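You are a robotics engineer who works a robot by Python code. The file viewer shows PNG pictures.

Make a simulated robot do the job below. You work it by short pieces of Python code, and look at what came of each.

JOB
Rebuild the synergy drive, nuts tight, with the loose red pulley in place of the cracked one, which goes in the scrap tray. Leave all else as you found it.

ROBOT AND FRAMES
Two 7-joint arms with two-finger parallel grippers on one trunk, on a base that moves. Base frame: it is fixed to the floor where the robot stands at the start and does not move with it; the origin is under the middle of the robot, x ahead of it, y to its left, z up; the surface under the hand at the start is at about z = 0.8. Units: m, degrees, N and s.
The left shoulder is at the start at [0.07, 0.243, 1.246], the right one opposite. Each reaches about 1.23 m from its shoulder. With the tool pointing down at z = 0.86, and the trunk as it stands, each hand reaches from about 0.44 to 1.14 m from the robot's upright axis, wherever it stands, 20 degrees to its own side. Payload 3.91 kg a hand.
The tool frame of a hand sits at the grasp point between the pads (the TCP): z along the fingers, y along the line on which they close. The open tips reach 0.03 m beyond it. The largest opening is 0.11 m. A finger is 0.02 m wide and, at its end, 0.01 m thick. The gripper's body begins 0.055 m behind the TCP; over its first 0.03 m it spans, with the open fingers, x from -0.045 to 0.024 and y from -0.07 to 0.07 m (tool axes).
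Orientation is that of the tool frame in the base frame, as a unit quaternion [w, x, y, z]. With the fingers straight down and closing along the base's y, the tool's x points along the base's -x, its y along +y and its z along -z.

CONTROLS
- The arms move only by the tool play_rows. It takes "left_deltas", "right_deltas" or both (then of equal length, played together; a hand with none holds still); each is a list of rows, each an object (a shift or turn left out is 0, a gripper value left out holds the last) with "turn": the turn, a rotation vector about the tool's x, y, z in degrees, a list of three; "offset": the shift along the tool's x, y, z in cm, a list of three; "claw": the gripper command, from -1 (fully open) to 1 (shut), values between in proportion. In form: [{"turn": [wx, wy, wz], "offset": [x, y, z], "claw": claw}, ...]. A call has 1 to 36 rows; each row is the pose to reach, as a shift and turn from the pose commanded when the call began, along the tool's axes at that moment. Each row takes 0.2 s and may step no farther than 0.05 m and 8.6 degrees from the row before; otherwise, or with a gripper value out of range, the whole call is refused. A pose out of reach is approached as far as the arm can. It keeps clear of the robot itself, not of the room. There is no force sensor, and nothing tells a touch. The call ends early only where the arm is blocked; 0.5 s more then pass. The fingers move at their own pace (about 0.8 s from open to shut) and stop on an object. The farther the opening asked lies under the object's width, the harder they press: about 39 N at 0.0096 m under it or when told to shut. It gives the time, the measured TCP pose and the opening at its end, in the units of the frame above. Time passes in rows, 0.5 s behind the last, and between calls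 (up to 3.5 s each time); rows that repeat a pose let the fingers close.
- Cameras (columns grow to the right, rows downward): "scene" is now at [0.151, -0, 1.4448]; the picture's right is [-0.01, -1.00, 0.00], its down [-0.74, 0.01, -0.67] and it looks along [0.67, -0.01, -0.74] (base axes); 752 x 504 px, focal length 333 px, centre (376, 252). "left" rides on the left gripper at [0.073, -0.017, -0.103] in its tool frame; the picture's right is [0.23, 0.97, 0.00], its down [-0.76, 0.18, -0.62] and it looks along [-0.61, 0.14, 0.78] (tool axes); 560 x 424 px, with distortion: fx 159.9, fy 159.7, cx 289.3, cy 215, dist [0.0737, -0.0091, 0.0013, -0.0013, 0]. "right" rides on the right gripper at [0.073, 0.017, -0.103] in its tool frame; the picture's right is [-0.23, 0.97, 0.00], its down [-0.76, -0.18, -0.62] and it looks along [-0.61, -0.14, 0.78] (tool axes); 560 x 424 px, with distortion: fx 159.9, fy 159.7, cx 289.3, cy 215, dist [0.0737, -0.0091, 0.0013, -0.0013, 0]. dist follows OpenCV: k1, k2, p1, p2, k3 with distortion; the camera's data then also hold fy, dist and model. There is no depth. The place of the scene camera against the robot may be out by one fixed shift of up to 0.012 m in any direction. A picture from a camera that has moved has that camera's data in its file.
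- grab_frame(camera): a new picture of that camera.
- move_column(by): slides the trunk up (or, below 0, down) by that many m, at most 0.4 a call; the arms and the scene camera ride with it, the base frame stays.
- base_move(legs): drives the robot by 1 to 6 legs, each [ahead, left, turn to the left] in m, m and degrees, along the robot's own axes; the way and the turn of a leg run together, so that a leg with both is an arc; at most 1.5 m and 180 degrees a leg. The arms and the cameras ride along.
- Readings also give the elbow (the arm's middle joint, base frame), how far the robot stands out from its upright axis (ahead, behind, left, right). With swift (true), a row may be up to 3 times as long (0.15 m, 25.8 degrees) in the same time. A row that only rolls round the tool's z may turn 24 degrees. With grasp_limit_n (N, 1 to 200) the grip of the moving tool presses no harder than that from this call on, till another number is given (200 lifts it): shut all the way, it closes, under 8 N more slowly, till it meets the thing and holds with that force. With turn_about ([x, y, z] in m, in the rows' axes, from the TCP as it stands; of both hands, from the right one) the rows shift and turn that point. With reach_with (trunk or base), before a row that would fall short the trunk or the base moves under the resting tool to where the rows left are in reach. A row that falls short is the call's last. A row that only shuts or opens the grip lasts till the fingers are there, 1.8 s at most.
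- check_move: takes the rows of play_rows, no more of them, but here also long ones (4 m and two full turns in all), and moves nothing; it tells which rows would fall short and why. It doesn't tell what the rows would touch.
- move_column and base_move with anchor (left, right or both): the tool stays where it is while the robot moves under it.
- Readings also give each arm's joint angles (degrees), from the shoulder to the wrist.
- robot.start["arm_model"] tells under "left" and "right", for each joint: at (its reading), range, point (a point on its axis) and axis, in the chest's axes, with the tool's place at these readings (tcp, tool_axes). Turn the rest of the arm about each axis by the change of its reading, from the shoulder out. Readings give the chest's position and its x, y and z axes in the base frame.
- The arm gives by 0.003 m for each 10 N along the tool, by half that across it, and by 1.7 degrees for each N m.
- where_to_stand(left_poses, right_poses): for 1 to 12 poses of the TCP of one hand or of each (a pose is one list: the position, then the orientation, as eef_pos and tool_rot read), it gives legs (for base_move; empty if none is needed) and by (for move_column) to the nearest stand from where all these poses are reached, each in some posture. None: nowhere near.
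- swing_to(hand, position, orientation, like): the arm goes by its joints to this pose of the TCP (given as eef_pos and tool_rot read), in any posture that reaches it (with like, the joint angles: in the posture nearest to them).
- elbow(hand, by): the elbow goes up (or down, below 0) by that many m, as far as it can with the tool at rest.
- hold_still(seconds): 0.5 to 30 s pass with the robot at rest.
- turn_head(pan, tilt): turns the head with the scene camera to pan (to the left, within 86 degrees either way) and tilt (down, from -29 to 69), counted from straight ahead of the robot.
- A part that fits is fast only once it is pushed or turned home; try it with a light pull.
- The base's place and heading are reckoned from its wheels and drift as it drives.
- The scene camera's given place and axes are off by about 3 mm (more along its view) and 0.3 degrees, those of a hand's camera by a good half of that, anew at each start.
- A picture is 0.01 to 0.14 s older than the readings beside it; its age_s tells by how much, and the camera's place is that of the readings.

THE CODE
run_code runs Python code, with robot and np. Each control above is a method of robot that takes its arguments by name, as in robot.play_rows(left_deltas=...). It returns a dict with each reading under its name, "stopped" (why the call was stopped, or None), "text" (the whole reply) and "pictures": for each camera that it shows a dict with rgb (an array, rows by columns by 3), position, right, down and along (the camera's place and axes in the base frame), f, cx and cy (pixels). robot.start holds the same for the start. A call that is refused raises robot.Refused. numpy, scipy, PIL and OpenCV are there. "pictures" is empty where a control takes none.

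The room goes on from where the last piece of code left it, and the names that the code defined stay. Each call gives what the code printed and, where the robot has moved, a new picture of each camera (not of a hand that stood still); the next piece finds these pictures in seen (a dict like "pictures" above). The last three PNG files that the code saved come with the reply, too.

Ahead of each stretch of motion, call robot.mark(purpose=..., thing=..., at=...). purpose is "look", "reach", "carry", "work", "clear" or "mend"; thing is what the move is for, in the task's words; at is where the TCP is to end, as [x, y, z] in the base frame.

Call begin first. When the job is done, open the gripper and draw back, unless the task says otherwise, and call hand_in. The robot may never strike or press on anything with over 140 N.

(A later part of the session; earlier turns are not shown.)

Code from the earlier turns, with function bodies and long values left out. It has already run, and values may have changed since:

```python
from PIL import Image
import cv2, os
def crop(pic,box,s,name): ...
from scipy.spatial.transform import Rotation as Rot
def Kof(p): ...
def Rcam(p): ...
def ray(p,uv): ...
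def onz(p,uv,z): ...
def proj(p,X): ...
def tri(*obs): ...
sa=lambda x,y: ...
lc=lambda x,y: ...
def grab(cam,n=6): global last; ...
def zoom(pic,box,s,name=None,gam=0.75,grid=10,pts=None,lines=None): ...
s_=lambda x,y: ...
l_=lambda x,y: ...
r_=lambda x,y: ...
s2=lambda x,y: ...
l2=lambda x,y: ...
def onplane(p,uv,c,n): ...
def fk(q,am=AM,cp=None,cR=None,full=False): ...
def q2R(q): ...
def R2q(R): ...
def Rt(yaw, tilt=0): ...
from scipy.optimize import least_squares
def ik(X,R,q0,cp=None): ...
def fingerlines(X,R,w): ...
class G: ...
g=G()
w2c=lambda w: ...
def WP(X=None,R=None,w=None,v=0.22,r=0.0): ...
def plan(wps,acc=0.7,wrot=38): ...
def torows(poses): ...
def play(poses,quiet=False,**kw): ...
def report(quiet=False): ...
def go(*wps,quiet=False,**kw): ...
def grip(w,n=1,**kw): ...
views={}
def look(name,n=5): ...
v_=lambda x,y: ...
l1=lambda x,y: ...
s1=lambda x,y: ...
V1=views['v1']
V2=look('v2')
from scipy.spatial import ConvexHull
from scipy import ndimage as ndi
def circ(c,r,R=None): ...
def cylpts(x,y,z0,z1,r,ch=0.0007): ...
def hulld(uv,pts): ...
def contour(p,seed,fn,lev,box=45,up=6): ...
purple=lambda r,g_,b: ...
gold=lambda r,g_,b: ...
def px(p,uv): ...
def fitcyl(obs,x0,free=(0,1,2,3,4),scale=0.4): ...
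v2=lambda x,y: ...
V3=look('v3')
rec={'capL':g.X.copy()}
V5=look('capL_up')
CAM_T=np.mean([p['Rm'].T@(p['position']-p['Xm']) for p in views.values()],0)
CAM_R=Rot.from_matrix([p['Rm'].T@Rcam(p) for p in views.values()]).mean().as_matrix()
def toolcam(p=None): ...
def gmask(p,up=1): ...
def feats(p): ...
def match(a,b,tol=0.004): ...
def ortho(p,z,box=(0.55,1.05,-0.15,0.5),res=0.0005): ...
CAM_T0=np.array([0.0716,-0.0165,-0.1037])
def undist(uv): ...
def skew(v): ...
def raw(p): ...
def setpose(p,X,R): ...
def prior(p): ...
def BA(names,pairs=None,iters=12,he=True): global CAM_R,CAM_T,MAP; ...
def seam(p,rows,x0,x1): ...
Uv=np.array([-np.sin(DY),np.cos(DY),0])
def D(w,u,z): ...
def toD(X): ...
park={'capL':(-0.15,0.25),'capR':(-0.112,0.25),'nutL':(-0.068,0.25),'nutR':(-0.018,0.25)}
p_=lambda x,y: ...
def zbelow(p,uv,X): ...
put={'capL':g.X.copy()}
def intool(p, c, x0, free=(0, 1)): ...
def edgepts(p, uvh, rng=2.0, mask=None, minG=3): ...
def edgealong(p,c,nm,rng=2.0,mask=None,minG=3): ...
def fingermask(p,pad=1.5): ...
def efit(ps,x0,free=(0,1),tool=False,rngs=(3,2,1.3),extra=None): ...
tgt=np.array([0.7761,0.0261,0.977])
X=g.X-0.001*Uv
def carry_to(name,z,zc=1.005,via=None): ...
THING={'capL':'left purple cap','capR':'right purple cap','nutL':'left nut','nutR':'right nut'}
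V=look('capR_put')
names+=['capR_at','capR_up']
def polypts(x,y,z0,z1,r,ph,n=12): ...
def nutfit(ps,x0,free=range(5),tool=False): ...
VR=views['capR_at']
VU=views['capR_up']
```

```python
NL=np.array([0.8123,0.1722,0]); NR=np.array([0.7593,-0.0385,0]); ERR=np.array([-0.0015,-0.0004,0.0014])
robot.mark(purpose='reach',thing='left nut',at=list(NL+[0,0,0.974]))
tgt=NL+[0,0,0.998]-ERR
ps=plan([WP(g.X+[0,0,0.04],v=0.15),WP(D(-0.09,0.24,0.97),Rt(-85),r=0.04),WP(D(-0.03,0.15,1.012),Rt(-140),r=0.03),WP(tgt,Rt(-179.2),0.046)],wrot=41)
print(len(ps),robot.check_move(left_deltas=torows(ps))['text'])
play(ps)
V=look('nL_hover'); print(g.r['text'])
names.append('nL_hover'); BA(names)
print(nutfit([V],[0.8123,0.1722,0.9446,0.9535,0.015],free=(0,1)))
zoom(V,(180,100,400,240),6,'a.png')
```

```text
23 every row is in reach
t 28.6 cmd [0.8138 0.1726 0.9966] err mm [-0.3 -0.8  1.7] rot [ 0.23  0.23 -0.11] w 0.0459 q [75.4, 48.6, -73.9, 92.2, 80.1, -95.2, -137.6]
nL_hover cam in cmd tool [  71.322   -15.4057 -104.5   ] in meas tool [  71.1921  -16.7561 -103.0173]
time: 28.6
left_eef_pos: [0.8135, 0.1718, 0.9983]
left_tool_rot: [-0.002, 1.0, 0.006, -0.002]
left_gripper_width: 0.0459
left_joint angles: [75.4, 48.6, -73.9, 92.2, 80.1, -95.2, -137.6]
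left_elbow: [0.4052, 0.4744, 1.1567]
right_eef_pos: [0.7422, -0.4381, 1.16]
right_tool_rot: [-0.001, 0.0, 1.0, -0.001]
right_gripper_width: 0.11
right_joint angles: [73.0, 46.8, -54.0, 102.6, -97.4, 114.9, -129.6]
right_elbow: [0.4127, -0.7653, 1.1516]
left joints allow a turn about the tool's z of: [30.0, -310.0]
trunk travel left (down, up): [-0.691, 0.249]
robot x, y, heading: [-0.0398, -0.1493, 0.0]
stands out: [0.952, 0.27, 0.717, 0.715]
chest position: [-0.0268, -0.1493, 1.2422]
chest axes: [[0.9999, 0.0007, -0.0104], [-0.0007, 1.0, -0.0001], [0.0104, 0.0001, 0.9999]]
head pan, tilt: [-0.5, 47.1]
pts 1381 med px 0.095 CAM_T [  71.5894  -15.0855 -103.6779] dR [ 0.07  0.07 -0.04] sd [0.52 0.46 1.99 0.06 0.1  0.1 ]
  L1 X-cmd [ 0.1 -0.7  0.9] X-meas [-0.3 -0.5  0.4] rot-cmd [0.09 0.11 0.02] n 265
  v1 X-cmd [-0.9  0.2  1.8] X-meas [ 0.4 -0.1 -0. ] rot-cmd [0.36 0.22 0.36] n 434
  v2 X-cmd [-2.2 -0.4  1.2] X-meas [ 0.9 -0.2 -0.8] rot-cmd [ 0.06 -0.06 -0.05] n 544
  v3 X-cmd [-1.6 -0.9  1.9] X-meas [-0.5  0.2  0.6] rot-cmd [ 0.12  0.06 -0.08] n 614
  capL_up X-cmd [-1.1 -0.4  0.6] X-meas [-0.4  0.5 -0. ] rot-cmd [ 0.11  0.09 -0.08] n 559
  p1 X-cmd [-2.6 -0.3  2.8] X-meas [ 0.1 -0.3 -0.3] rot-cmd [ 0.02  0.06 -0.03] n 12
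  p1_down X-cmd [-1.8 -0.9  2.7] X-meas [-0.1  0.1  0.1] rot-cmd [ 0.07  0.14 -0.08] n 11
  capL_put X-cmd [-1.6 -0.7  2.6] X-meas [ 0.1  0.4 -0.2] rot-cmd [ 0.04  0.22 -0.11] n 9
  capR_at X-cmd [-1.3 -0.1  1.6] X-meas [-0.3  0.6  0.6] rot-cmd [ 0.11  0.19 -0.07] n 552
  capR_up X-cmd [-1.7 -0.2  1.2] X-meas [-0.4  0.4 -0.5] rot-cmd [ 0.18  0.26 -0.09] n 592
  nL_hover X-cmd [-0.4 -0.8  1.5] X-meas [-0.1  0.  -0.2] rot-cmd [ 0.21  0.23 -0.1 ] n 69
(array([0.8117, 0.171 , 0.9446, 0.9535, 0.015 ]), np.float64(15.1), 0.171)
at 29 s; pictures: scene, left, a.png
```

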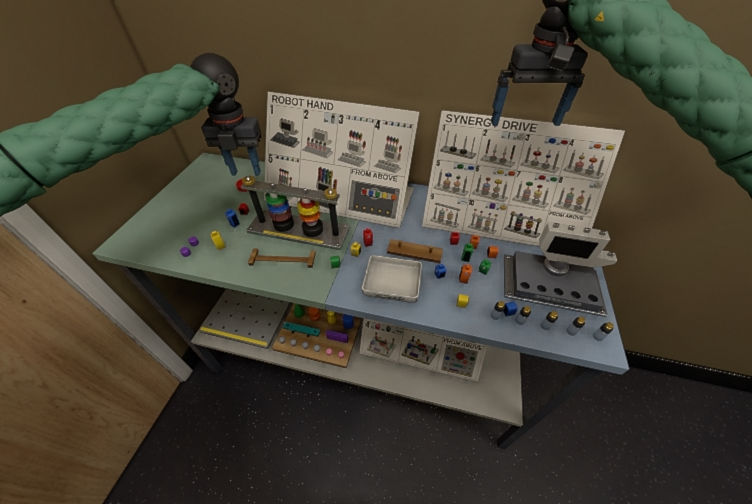

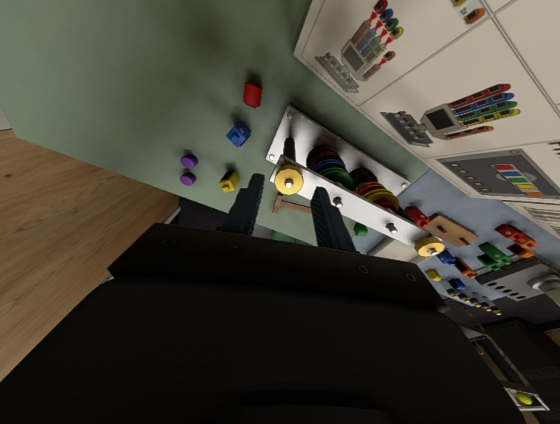

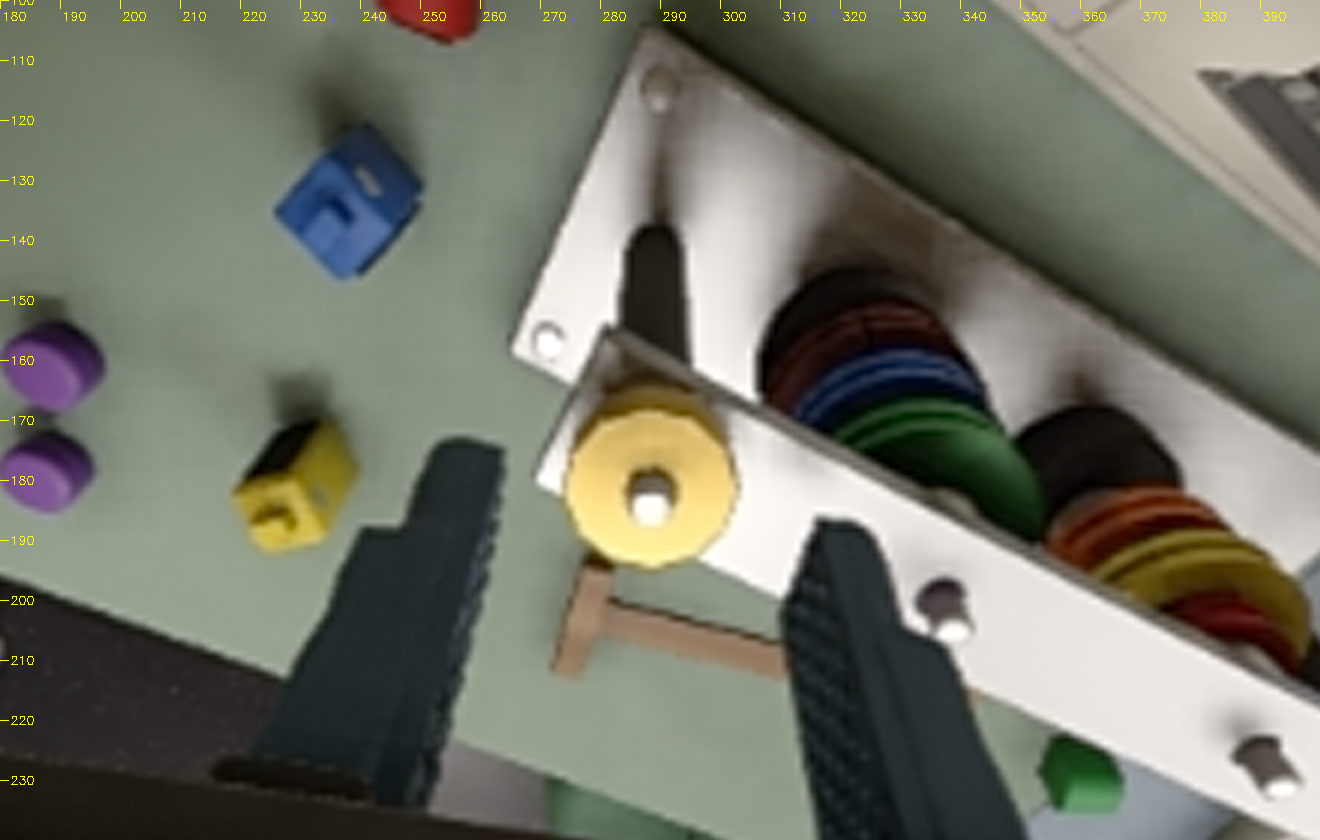

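```python
VH=views['nL_hover']
for nm,x0,ps in [('nutL',[0.8123,0.1722,0.9446,0.9535,0.015],[V2,V3,V5,VR,VU]),('nutR',[0.7593,-0.0385,0.9447,0.9539,0.0149],[V1,V2,V3,V5,VR,VU])]:
    print(nm,nutfit(ps,x0),nutfit(ps+[VH],x0))
print(VH['X'])
def sideedges(x0,ps,name,box=14,s=14):
    ims=[]
    for p in ps:
        c=proj(p,[x0[0],x0[1],x0[3]])[0]; ims.append(zoom(p,(int(c[0])-box,int(c[1])-box,int(c[0])+box,int(c[1])+box),s,grid=0,lines=[circ((x0[0],x0[1],x0[2]),x0[4]),circ((x0[0],x0[1],x0[3]),x0[4])]))
    Image.fromarray(np.hstack(ims)).save(name)
h_=lambda x,y:(180+x/6,100+y/6); a_=lambda x,y:(180+x/6,110+y/6)
print('shaftL top',tri((VH,h_(954,631)),(VR,a_(1158,574)),(VU,a_(1101,494))))
print('studL top',tri((VH,h_(651,507)),(V2,(350.6,190.3))))
print('plate corners',tri((VH,h_(538,484)),(V2,(366.2,172.8))), onz(VH,h_(610,334),0.944),onz(VR,a_(90,236),0.944))
sideedges([0.796,0.109,0.944,0.958,0.004],[VH,VR,VU],'a.png')
```

```text
nutL (array([0.8129, 0.1725, 0.9448, 0.9536, 0.015 ]), np.float64(15.4), 0.095) (array([0.8126, 0.1722, 0.9453, 0.9541, 0.0149]), np.float64(15.3), 0.127)
nutR (array([ 0.7601, -0.038 ,  0.9448,  0.954 ,  0.0149]), np.float64(16.5), 0.141) (array([ 0.7601, -0.0379,  0.945 ,  0.9541,  0.0149]), np.float64(16.5), 0.144)
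[0.8134 0.1718 0.9981]
shaftL top (array([0.7964, 0.1086, 0.9521]), [0.0001, 0.0002, 0.0002])
studL top (array([0.8118, 0.1713, 0.9597]), [0.0003, 0.0003])
plate corners (array([0.8017, 0.1905, 0.9414]), [0.0006, 0.0006]) [0.8322 0.1829 0.944 ] [ 0.7407 -0.0479  0.944 ]
at 29 s; pictures: a.png
```

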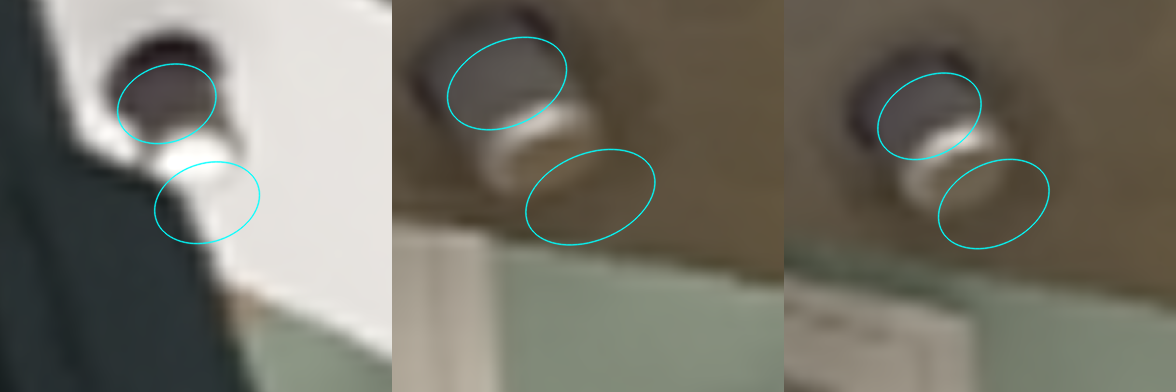

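```python
go(WP((0.8132,0.1725,0.973),None,0.04,v=0.06))
V=look('nL_at')
print(nutfit([V],[0,0,0.0205,0.0295,0.015],free=(0,1),tool=True))
zoom(V,(220,130,360,240),8,'a.png')
```

```text
t 29.7 cmd [0.8132 0.1725 0.973 ] err mm [-2.1 -1.7  1.1] rot [ 0.23  0.35 -0.23] w 0.0395 q [73.9, 48.4, -74.2, 91.9, 79.1, -93.8, -137.8]
nL_at cam in cmd tool [  71.8346  -16.2986 -105.    ] in meas tool [  73.2639  -18.6815 -104.2655]
(array([-0.0008,  0.0014,  0.0205,  0.0295,  0.015 ]), np.float64(17.2), 0.148)
at 30 s; pictures: scene, left, a.png
```

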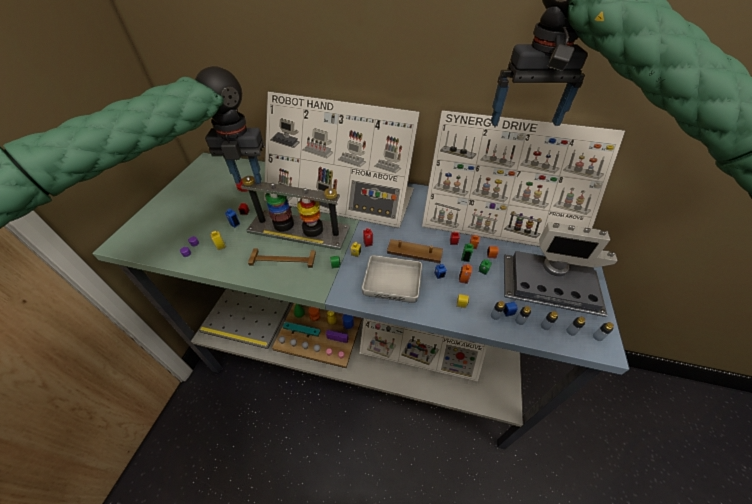

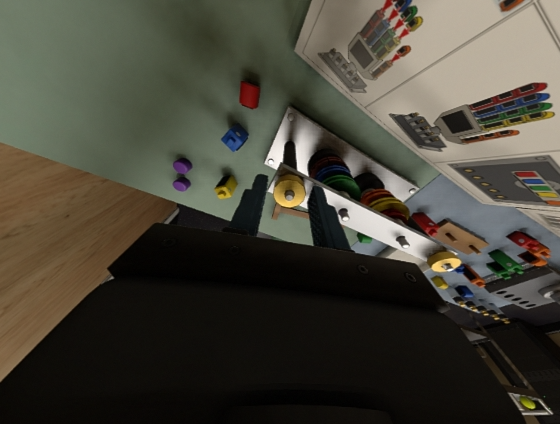

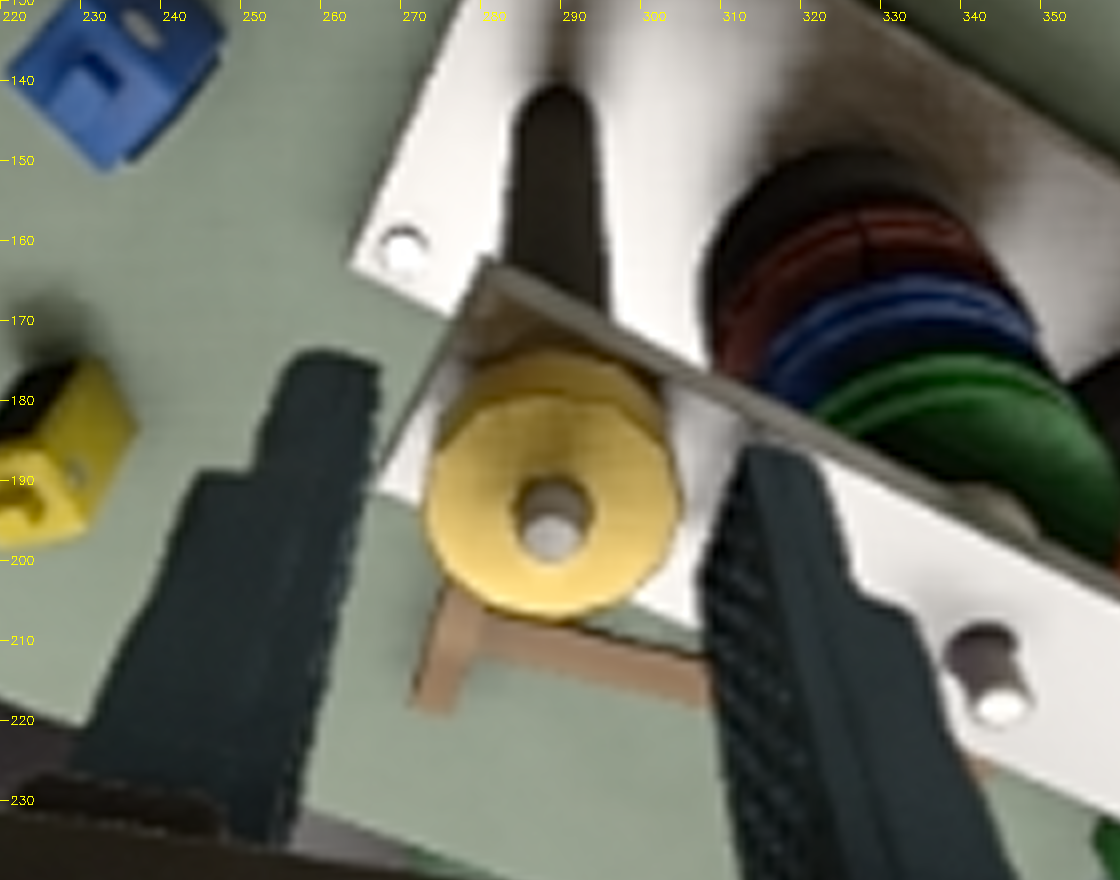

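```python
robot.mark(purpose='work',thing='left nut',at=list(g.X))
X=g.X+g.R@[-0.0005,0.0008,0]
play([(X,g.R,0.034),(X,g.R,0.0)])
V=look('nL_grip'); print(nutfit([V],[0,0,0.0205,0.0295,0.015],free=(0,1),tool=True))
g.yaw=-179.2
def rollposes(dy,dz=0,step=20,w=None,dxy=(0,0)):
    n=int(np.ceil(abs(dy)/step))+1
    s=np.r_[0.5,np.ones(n-2),0.5] if n>2 else np.ones(n); s=np.cumsum(s)/s.sum()
    return [(g.X+np.array([dxy[0],dxy[1],dz])*a,Rt(g.yaw+dy*a),g.w if w is None else w) for a in s]
for dy,dz in [(150,0.001),(300,0.002)]:
    try: print(robot.check_move(left_deltas=torows(rollposes(dy,dz)))['text'])
    except Exception as e: print(e)
```

```text
t 31.0 cmd [0.8127 0.1717 0.973 ] err mm [-1.8 -0.8  1.1] rot [ 0.34  0.12 -0.11] w 0.0282 q [73.8, 48.5, -74.2, 92.1, 78.9, -93.7, -137.6]
nL_grip cam in cmd tool [  70.911   -15.4183 -105.2   ] in meas tool [  72.4967  -16.9547 -104.1425]
(array([-0.0008,  0.0008,  0.0205,  0.0295,  0.015 ]), np.float64(14.7), 0.112)
every row is in reach
left hand would fall short: row 10, 11, 12, 13, 14, 15, 16 (row 10: joint 7 at its end (1 is at the shoulder); short by 0.0 m and 135.0 degrees; another posture of the arm reaches the last pose; with reach_with the robot looks for a place from which the rows are in reach)
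at 31 s; pictures: scene, left
```

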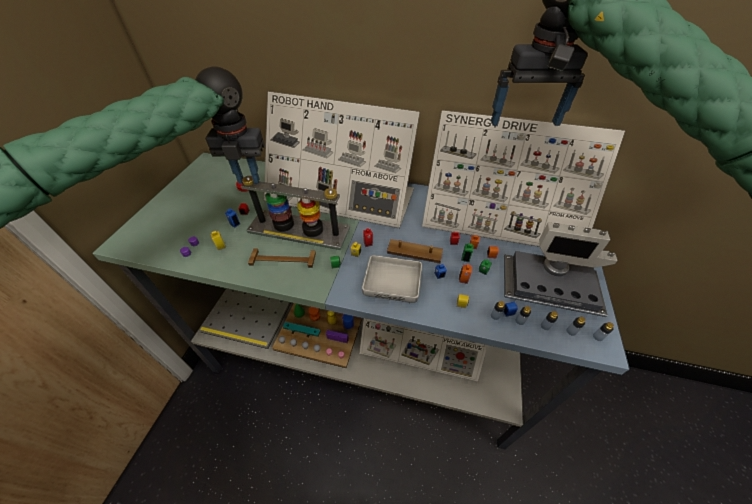

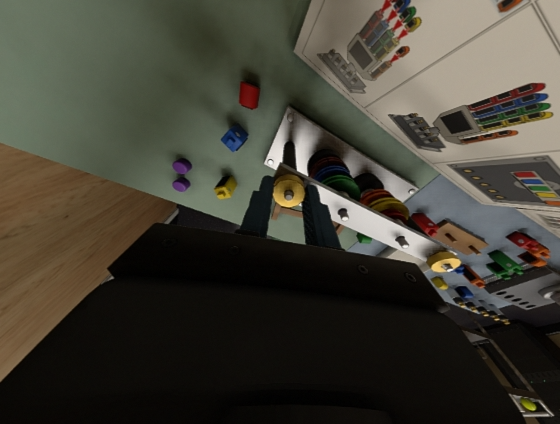

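```python
def roll(dy,dz=0,step=20,w=None,dxy=(0,0),check=False,pre=None,**kw):
    n=int(np.ceil(abs(dy)/step))+1
    s=np.r_[0.5,np.ones(n-2),0.5] if n>2 else np.ones(n); s=np.cumsum(s)/s.sum()
    d=np.array([dxy[0],dxy[1],dz]); w=g.w if w is None else w
    rows=(pre or [])+[dict(offset=[float(v) for v in g.R.T@d*a*100],turn=[0,0,float(-dy*a)],claw=w2c(w)) for a in s]
    if check: return robot.check_move(left_deltas=rows)['text']
    r=robot.play_rows(left_deltas=rows,**kw); g.r=r
    if r['stopped']:
        print('STOPPED',r['stopped']); print(r['text']); raise RuntimeError('stopped')
    g.X=g.X+d; g.yaw+=dy; g.R=Rt(g.yaw); g.w=w; report(); return r
print(roll(300,0.002,check=True))
roll(150,0.001,step=17)
V=look('nL_150'); print(nutfit([V],[0,0,0.0205,0.0295,0.015],free=(0,1),tool=True))
zoom(V,(220,130,360,240),8,'a.png')
```

```text
every row is in reach
t 33.5 cmd [0.8127 0.1717 0.974 ] err mm [-1.5 -0.8  0.5] rot [ 0.11 -0.03  0.24] w 0.0267 q [67.7, 47.0, -65.2, 92.0, 74.7, -97.9, 11.6]
nL_150 cam in cmd tool [  73.7273  -17.9417 -104.2   ] in meas tool [  72.9149  -16.0088 -103.6947]
(array([-0.0013,  0.0007,  0.0205,  0.0295,  0.015 ]), np.float64(22.6), 0.063)
at 34 s; pictures: scene, left, a.png
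```

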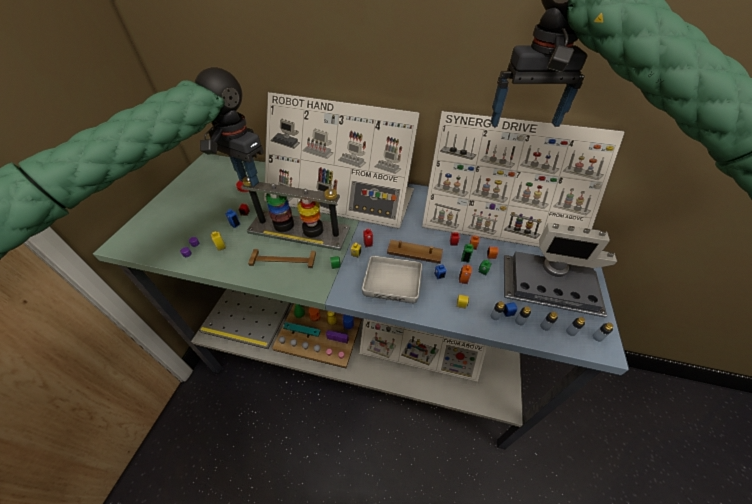

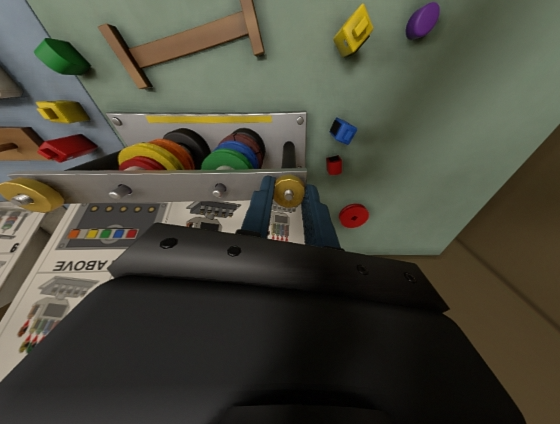

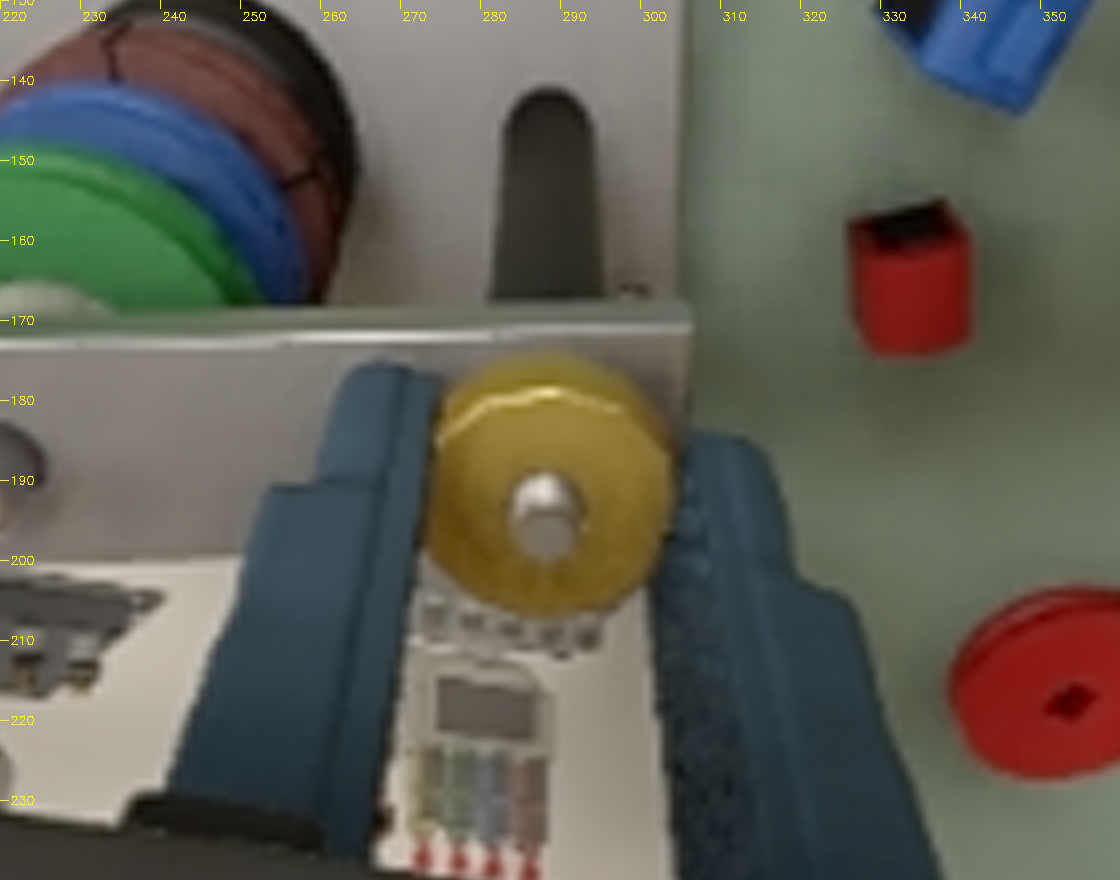

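```python
def locate(name,refs=None,verbose=True):
    # pose of one view from the map points (PnP with the readings as a weak prior)
    p=views[name]; X,R=prior(p); setpose(p,X,R); X0,R0_=X.copy(),R.copy()
    idx={}
    for k,t in enumerate(MAP['tracks']):
        for a,i in t: idx[(a,i)]=k
    kp,de=feats(p); cor={}
    for a in (refs or names):
        if a==name: continue
        ka,da=feats(views[a]); sel=[i for i in range(len(ka)) if (a,i) in idx]
        if len(sel)<3: continue
        Pw=MAP['P'][[idx[(a,i)] for i in sel]]; uv=proj(p,Pw)
        for m,n in cv2.BFMatcher().knnMatch(da[sel],de,k=2):
            if m.distance<0.8*n.distance and np.linalg.norm(uv[m.queryIdx]-kp[m.trainIdx])<5: cor[m.trainIdx]=Pw[m.queryIdx]
    if len(cor)<8: print(name,'few matches',len(cor)); return p
    ob=undist(kp[list(cor)]); Pw=np.array(list(cor.values()))
    def res(v):
        Rv=Rot.from_rotvec(v[3:]).as_matrix()@R0_; c=((Pw-X0-v[:3])@Rv-CAM_T)@CAM_R; return (c[:,:2]/c[:,2:]-ob)*160
    v=np.zeros(6)
    for sc in (2,1,.5,.3,.3):
        w=1/np.sqrt(1+(np.linalg.norm(res(v),axis=1)/sc)**2)/0.35
        v=least_squares(lambda v:np.r_[(res(v)*w[:,None]).ravel(),v[:3]/0.0006,v[3:]/np.radians(0.07)],v,x_scale=1e-3).x
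    setpose(p,X0+v[:3],Rot.from_rotvec(v[3:]).as_matrix()@R0_)
    if verbose: print(name,'n',len(cor),'med',np.median(np.linalg.norm(res(v),axis=1)).round(2),'X',p['X'],'X-cmd',((p['X']-p['Xc'])*1000).round(1),'rot',Rot.from_matrix(p['R']@p['Rc'].T).as_rotvec(degrees=True).round(2))
    return p
for n in ['nL_at','nL_grip','nL_150']:
    p=locate(n); print(nutfit([p],[0.8123,0.172,0.9453,0.9541,0.0149],free=(2,3)))
def tile(ps,box,s,name,**kw): Image.fromarray(np.hstack([zoom(views[p] if isinstance(p,str) else p,box,s,**kw) for p in ps])).save(name)
tile(['nL_grip','nL_150'],(268,168,310,212),16,'a.png')
```

```text
nL_at n 37 med 0.22 X [0.8126 0.1723 0.9742] X-cmd [-0.6 -0.2  1.2] rot [ 0.24  0.29 -0.09]
(array([0.8123, 0.172 , 0.9466, 0.9546, 0.0149]), np.float64(19.4), 0.586)
nL_grip n 43 med 0.25 X [0.8125 0.1716 0.9742] X-cmd [-0.2 -0.   1.2] rot [ 0.3   0.03 -0.03]
(array([0.8123, 0.172 , 0.9466, 0.9544, 0.0149]), np.float64(14.0), 0.425)
nL_150 n 149 med 0.43 X [0.8112 0.1715 0.975 ] X-cmd [-1.5 -0.2  1. ] rot [ 0.09 -0.01  0.35]
(array([0.8123, 0.172 , 0.9466, 0.9553, 0.0149]), np.float64(9.4), 0.134)
at 34 s; pictures: a.png
```

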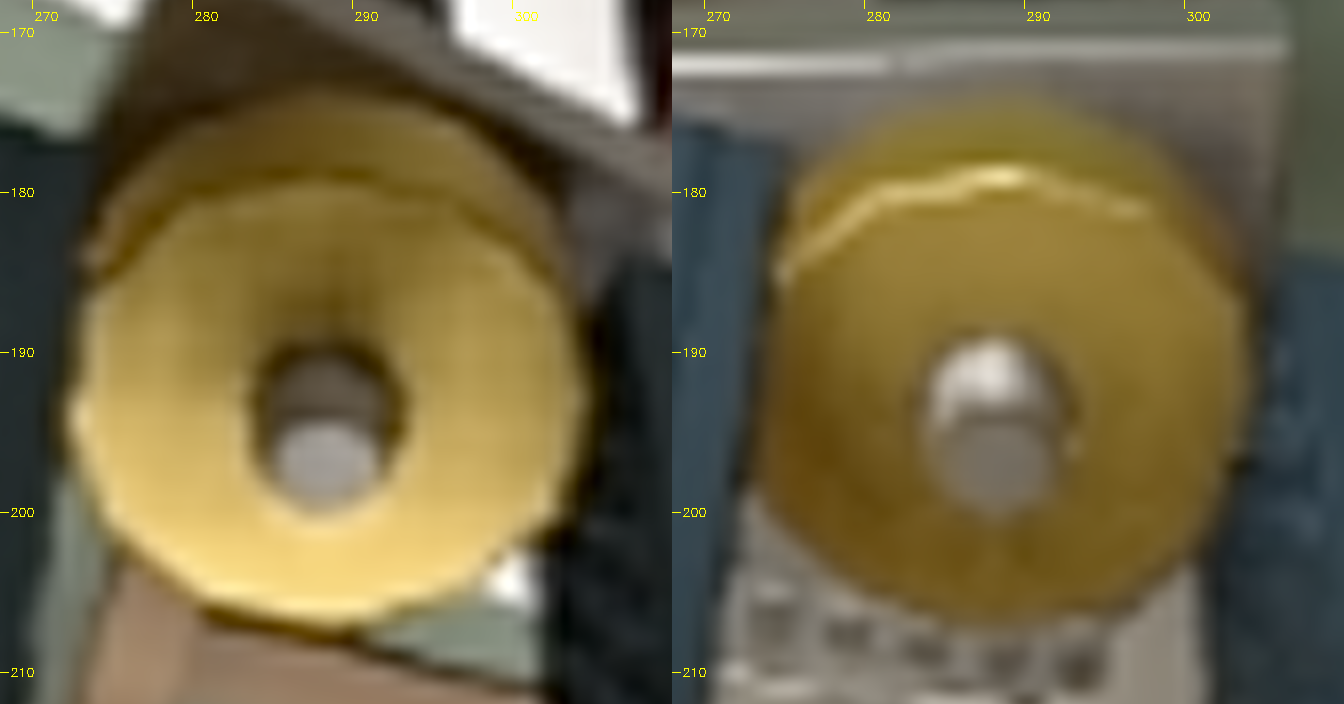

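```python
roll(150,0.003,step=22)
V=look('nL_300'); locate('nL_300'); print(nutfit([V],[0,0,0.0205,0.0295,0.015],free=(0,1),tool=True)); print(nutfit([V],[0.8123,0.172,0.9473,0.9561,0.0149],free=(2,3)))
tile(['nL_grip','nL_150','nL_300'],(268,168,310,212),11,'a.png')
```

```text
t 35.6 cmd [0.8127 0.1717 0.977 ] err mm [-1.6 -1.5 -1.3] rot [-0.1   0.06  0.12] w 0.0267 q [59.8, 43.8, -52.7, 92.2, 68.2, -104.6, 159.2]
nL_300 cam in cmd tool [  70.818   -17.8436 -102.8   ] in meas tool [  70.5057  -19.6606 -104.0649]
nL_300 n 19 med 0.4 X [0.8124 0.171  0.9759] X-cmd [-0.3 -0.7 -1.1] rot [-0.11  0.03  0.15]
(array([-0.0011,  0.0006,  0.0205,  0.0295,  0.015 ]), np.float64(19.9), 0.192)
(array([0.8123, 0.172 , 0.947 , 0.9552, 0.0149]), np.float64(3.0), 0.254)
at 36 s; pictures: scene, left, a.png
```

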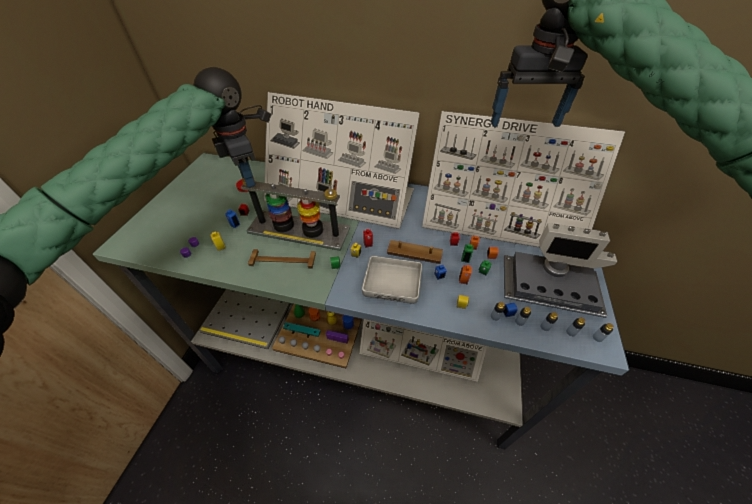

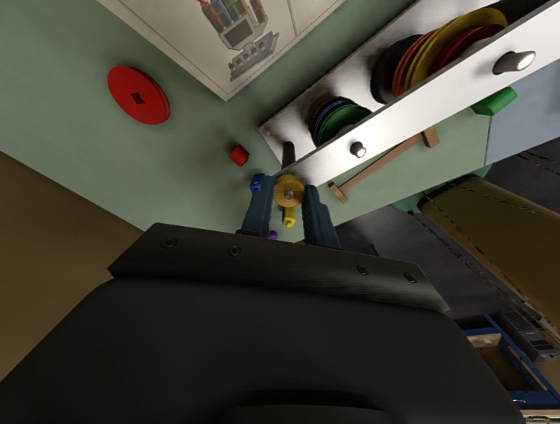

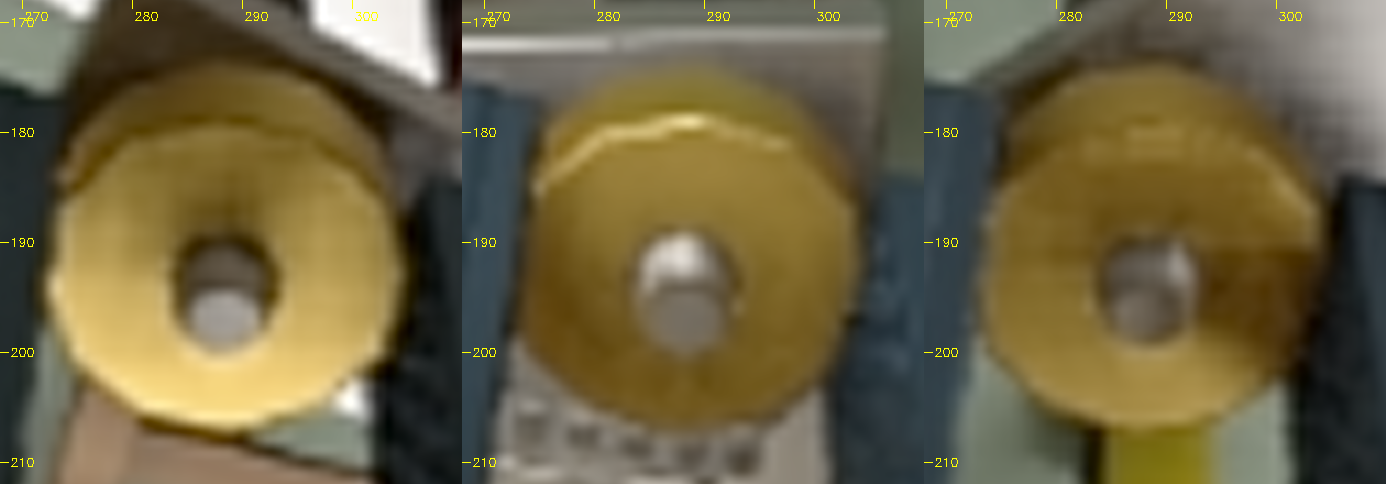

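```python
def prof(dy,step):
    n=int(np.ceil(abs(dy)/step))+1
    s=np.r_[0.5,np.ones(n-2),0.5]; return np.cumsum(s)/s.sum()
def seq(items,**kw):
    # items: absolute (X,yaw,w) rows, tool vertical
    rows=[dict(offset=[float(v) for v in g.R.T@(X-g.X)*100],turn=[0,0,float(g.yaw-y)],claw=w2c(w)) for X,y,w in items]
    r=robot.play_rows(left_deltas=rows,**kw); g.r=r
    if r['stopped']:
        print('STOPPED',r['stopped']); print(r['text']); g.pend=items; raise RuntimeError('stopped')
    g.X,g.yaw,g.w=items[-1]; g.X=np.array(g.X); g.R=Rt(g.yaw); report(); return r
def restroke(Xg,y0,y1,dz,wopen=0.038,step=23.5,step2=23,**kw):
    it=[(g.X,g.yaw,wopen)]
    it+=[(g.X+(Xg-g.X)*a,g.yaw+(y0-g.yaw)*a,wopen) for a in prof(y0-g.yaw,step)]
    it+=[(Xg,y0,wopen),(Xg,y0,0.0)]
    it+=[(Xg+np.array([0,0,dz])*a,y0+(y1-y0)*a,0.0) for a in prof(y1-y0,step2)]
    return seq(it,**kw)
restroke(np.array([0.8128,0.1720,0.9747]),-179.2,120.8,0.0042)
V=look('nL_600'); locate('nL_600'); print(nutfit([V],[0,0,0.0205,0.0295,0.015],free=(0,1),tool=True))
tile(['nL_grip','nL_300','nL_600'],(268,168,310,212),11,'a.png')
```

```text
t 43.2 cmd [0.8128 0.172  0.9789] err mm [-1.1  0.  -1.7] rot [-0.16 -0.04  0.22] w 0.0284 q [59.8, 43.8, -52.5, 92.2, 68.3, -104.7, 159.4]
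nL_600 cam in cmd tool [  72.6186  -15.9683 -101.4   ] in meas tool [  73.5278  -16.5513 -102.9124]
nL_600 n 19 med 0.59 X [0.812  0.1699 0.9769] X-cmd [-0.8 -2.1 -2. ] rot [-0.22  0.03  0.21]
(array([-0.0008,  0.0005,  0.0205,  0.0295,  0.015 ]), np.float64(20.5), 0.138)
at 43 s; pictures: scene, a.png
```

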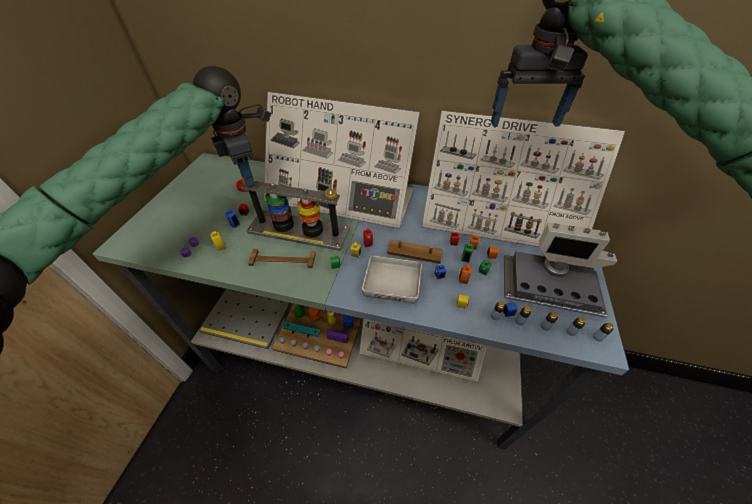

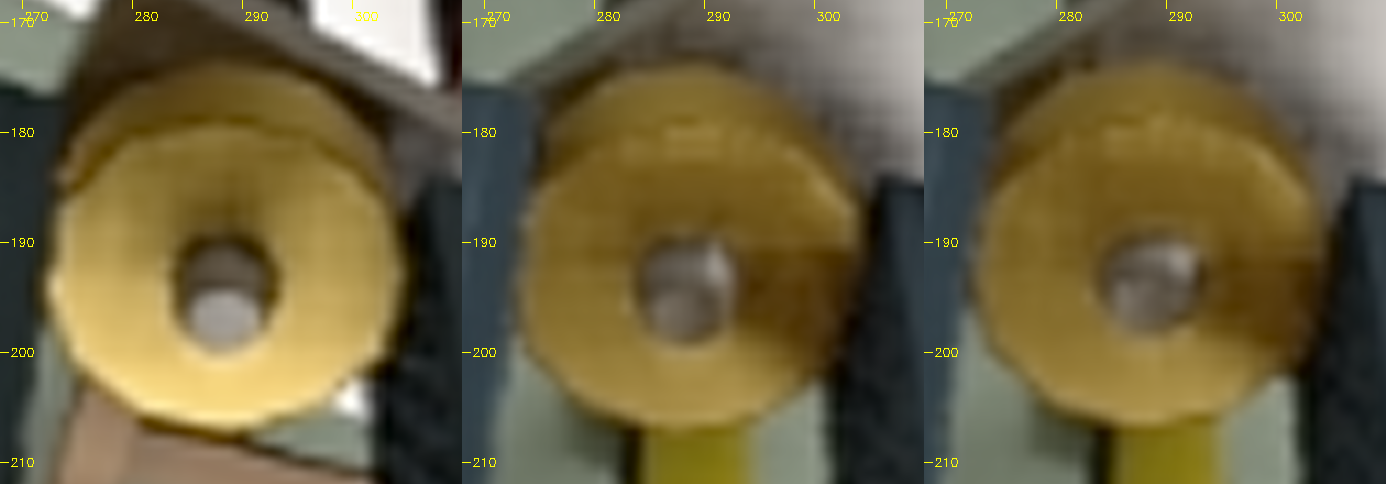

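```python
restroke(np.array([0.8128,0.1720,0.9755]),-179.2,120.8,0.0042)
V=look('nL_900'); locate('nL_900'); print(nutfit([V],[0,0,0.0205,0.0295,0.015],free=(0,1),tool=True))
tile(['nL_300','nL_600','nL_900'],(268,160,310,212),11,'a.png')
```

```text
t 50.8 cmd [0.8128 0.172  0.9797] err mm [-1.7 -0.7 -2.8] rot [0.06 0.1  0.12] w 0.0285 q [60.6, 44.0, -53.5, 92.2, 68.8, -104.6, 159.5]
nL_900 cam in cmd tool [  73.2694  -16.2789 -101.6   ] in meas tool [  73.3953  -17.8374 -104.5455]
nL_900 n 24 med 0.41 X [0.8125 0.1705 0.9773] X-cmd [-0.3 -1.5 -2.4] rot [0.13 0.1  0.11]
(array([-0.001 ,  0.0005,  0.0205,  0.0295,  0.015 ]), np.float64(18.4), 0.171)
at 51 s; pictures: scene, a.png
```

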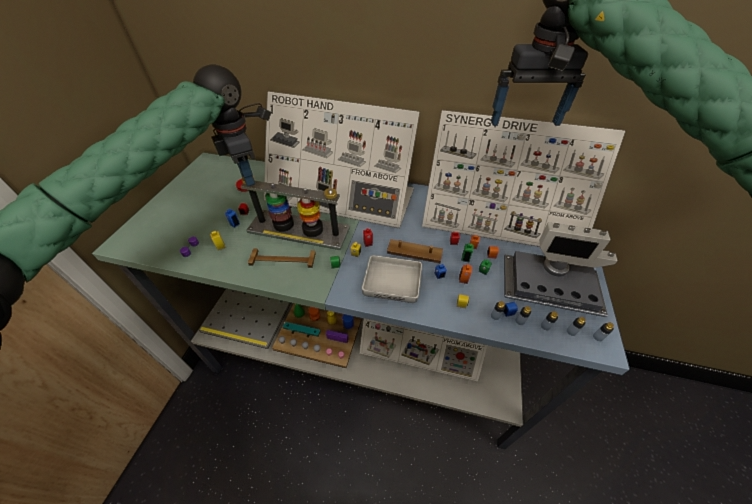

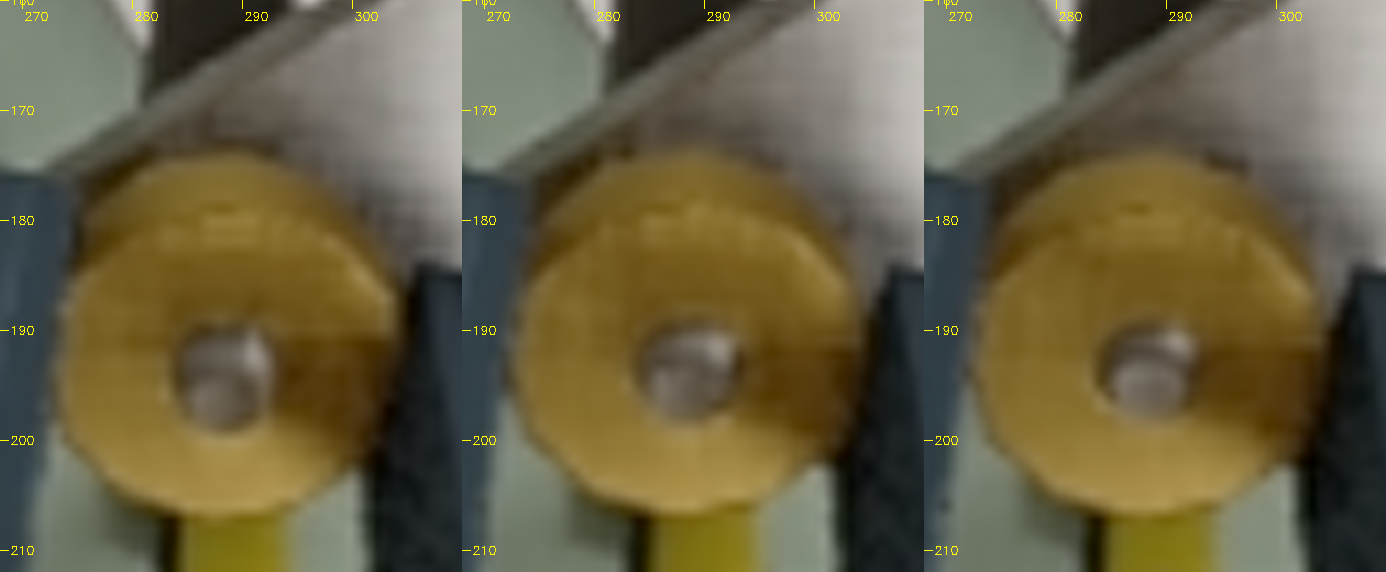

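```python
def relpose(a,b,rois,z):
    pass
def klt(a,b,pts,win=9):
    ga=cv2.cvtColor(np.asarray(a['rgb'],np.float32),cv2.COLOR_RGB2GRAY); gb=cv2.cvtColor(np.asarray(b['rgb'],np.float32),cv2.COLOR_RGB2GRAY)
    f=lambda x:(255*(np.clip(x,0,255)/255)**.7).astype(np.uint8)
    q,st,er=cv2.calcOpticalFlowPyrLK(f(ga),f(gb),np.array(pts,np.float32).reshape(-1,1,2),None,winSize=(win,win),maxLevel=1,criteria=(3,50,0.001))
    return q[:,0]
A,B,Cc=[views[n] for n in('nL_300','nL_600','nL_900')]
pw=[(0.7964,0.1086,0.951),(0.7753,0.0262,0.951),(0.984,0.262,0.817),(0.865,0.24,0.815)]
pts=proj(A,pw); print(pts)
for p in (B,Cc): print((klt(A,p,pts,17)-pts).round(2).tolist())
print('per mm up',(proj(A,np.array(pw)-[0,0,.001])-pts).round(2).tolist())
print('per mm x',(proj(A,np.array(pw)-[0.001,0,0])-pts).round(2).tolist())
print('per mm y',(proj(A,np.array(pw)-[0,0.001,0])-pts).round(2).tolist())
names+=['nL_150','nL_300','nL_600','nL_900']; BA(names)
tile(['nL_300','nL_600','nL_900'],(278,184,298,204),22,'a.png',gam=0.6)
```

```text
[[358.978  151.1312]
 [519.6947  61.6877]
 [140.3533  98.2475]
 [234.825  154.63  ]]
[[-0.85, -1.72], [-2.29, -4.2], [1.31, 2.59], [0.5, 0.5]]
[[-0.9, -1.07], [-3.72, -0.52], [1.15, -0.01], [0.52, -0.47]]
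per mm up [[-0.44, -0.41], [-2.0, 0.2], [0.57, -0.04], [0.16, -0.21]]
per mm x [[0.69, 0.93], [0.23, 1.71], [0.96, 0.74], [0.55, 0.46]]
per mm y [[1.21, -1.01], [2.63, -1.93], [0.23, -0.7], [0.34, -0.46]]
pts 1732 med px 0.105 CAM_T [  72.0002  -14.8797 -103.6121] dR [ 0.15  0.12 -0.07] sd [0.37 0.31 1.99 0.05 0.07 0.09]
  L1 X-cmd [ 0.1 -0.7  0.9] X-meas [-0.3 -0.5  0.4] rot-cmd [0.11 0.12 0.03] n 272
  v1 X-cmd [-0.9  0.1  1.7] X-meas [ 0.4 -0.2 -0.1] rot-cmd [0.37 0.21 0.35] n 446
  v2 X-cmd [-2.2 -0.5  1. ] X-meas [ 0.9 -0.3 -1. ] rot-cmd [ 0.06 -0.07 -0.06] n 544
  v3 X-cmd [-1.7 -1.   1.7] X-meas [-0.6  0.1  0.4] rot-cmd [ 0.13  0.06 -0.1 ] n 609
  capL_up X-cmd [-1.1 -0.5  0.4] X-meas [-0.4  0.4 -0.2] rot-cmd [ 0.11  0.09 -0.1 ] n 578
  p1 X-cmd [-2.7 -0.1  2.8] X-meas [ 0.  -0.1 -0.3] rot-cmd [ 0.    0.05 -0.02] n 151
  p1_down X-cmd [-1.6 -0.8  2.5] X-meas [ 0.1  0.1 -0.1] rot-cmd [ 0.08  0.19 -0.1 ] n 106
  capL_put X-cmd [-1.6 -0.9  2.7] X-meas [ 0.1  0.2 -0.1] rot-cmd [ 0.05  0.19 -0.07] n 110
  capR_at X-cmd [-1.3 -0.1  1.5] X-meas [-0.3  0.6  0.5] rot-cmd [ 0.11  0.19 -0.1 ] n 545
  capR_up X-cmd [-1.7 -0.2  1.1] X-meas [-0.4  0.3 -0.6] rot-cmd [ 0.18  0.25 -0.11] n 589
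  nL_hover X-cmd [-0.8 -0.5  1.3] X-meas [-0.5  0.3 -0.4] rot-cmd [ 0.21  0.31 -0.07] n 181
  nL_150 X-cmd [-1.6 -0.   1. ] X-meas [-0.1  0.8  0.5] rot-cmd [ 0.09 -0.01  0.31] n 317
  nL_300 X-cmd [-0.9 -0.3 -1.1] X-meas [0.7 1.2 0.2] rot-cmd [-0.09  0.01  0.24] n 102
  nL_600 X-cmd [-1.2 -1.4 -2.1] X-meas [-0.1 -1.4 -0.4] rot-cmd [-0.2   0.02  0.06] n 107
  nL_900 X-cmd [-0.9 -0.9 -1.8] X-meas [ 0.8 -0.2  1. ] rot-cmd [0.12 0.12 0.19] n 114
at 51 s; pictures: a.png
```

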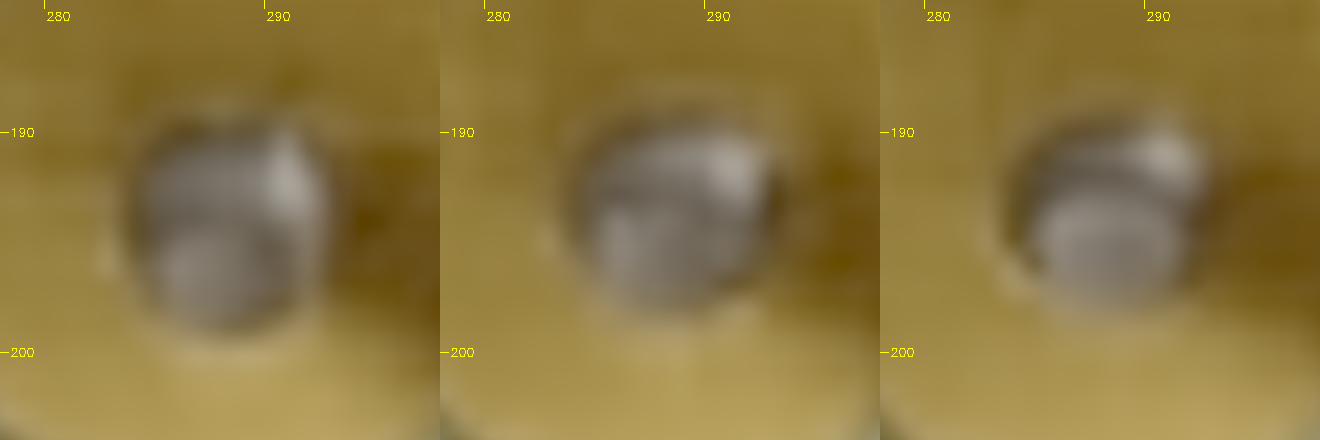

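```python
PITCH=0.00125
def zerr():
    p=grab('left',1); X=np.array(g.r['left_eef_pos']); Xc=p['position']-g.R@CAM_T0
    return 0.75*X[2]+0.25*Xc[2]-g.X[2]
turned={'L':900}
for k in range(2):
    z=0.973+turned['L']/360*PITCH
    restroke(np.array([0.8131,0.1721,z]),-179.2,120.8,0.00104+0.0035)
    turned['L']+=300; e=zerr(); print(turned,'z err mm',round(e*1000,1))
    if e>-0.0005: break
n='nL_%d'%turned['L']; V=look(n); locate(n); print(nutfit([V],[0,0,0.0205,0.0295,0.015],free=(0,1),tool=True))
tile(['nL_300','nL_900',n],(268,160,310,212),11,'a.png')
```

```text
t 58.5 cmd [0.8131 0.1721 0.9807] err mm [-1.1 -0.3 -2.1] rot [-0.16 -0.04 -0.03] w 0.0266 q [60.5, 44.1, -53.5, 92.2, 68.9, -104.2, 159.3]
{'L': 1200} z err mm -1.8
t 66.2 cmd [0.8131 0.1721 0.9817] err mm [-1.9  0.   0.6] rot [-0.19  0.37 -0.03] w 0.0285 q [61.2, 44.0, -53.9, 92.0, 69.4, -104.6, 159.4]
{'L': 1500} z err mm 0.7
nL_1500 cam in cmd tool [  73.162   -17.8564 -104.5933] in meas tool [  74.07    -18.7832 -104.1758]
nL_1500 n 58 med 0.16 X [0.8128 0.1715 0.9826] X-cmd [-0.3 -0.6  0.8] rot [-0.14  0.25  0.04]
(array([-0.0008,  0.0008,  0.0205,  0.0295,  0.015 ]), np.float64(21.2), 0.144)
at 66 s; pictures: scene, left, a.png
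```

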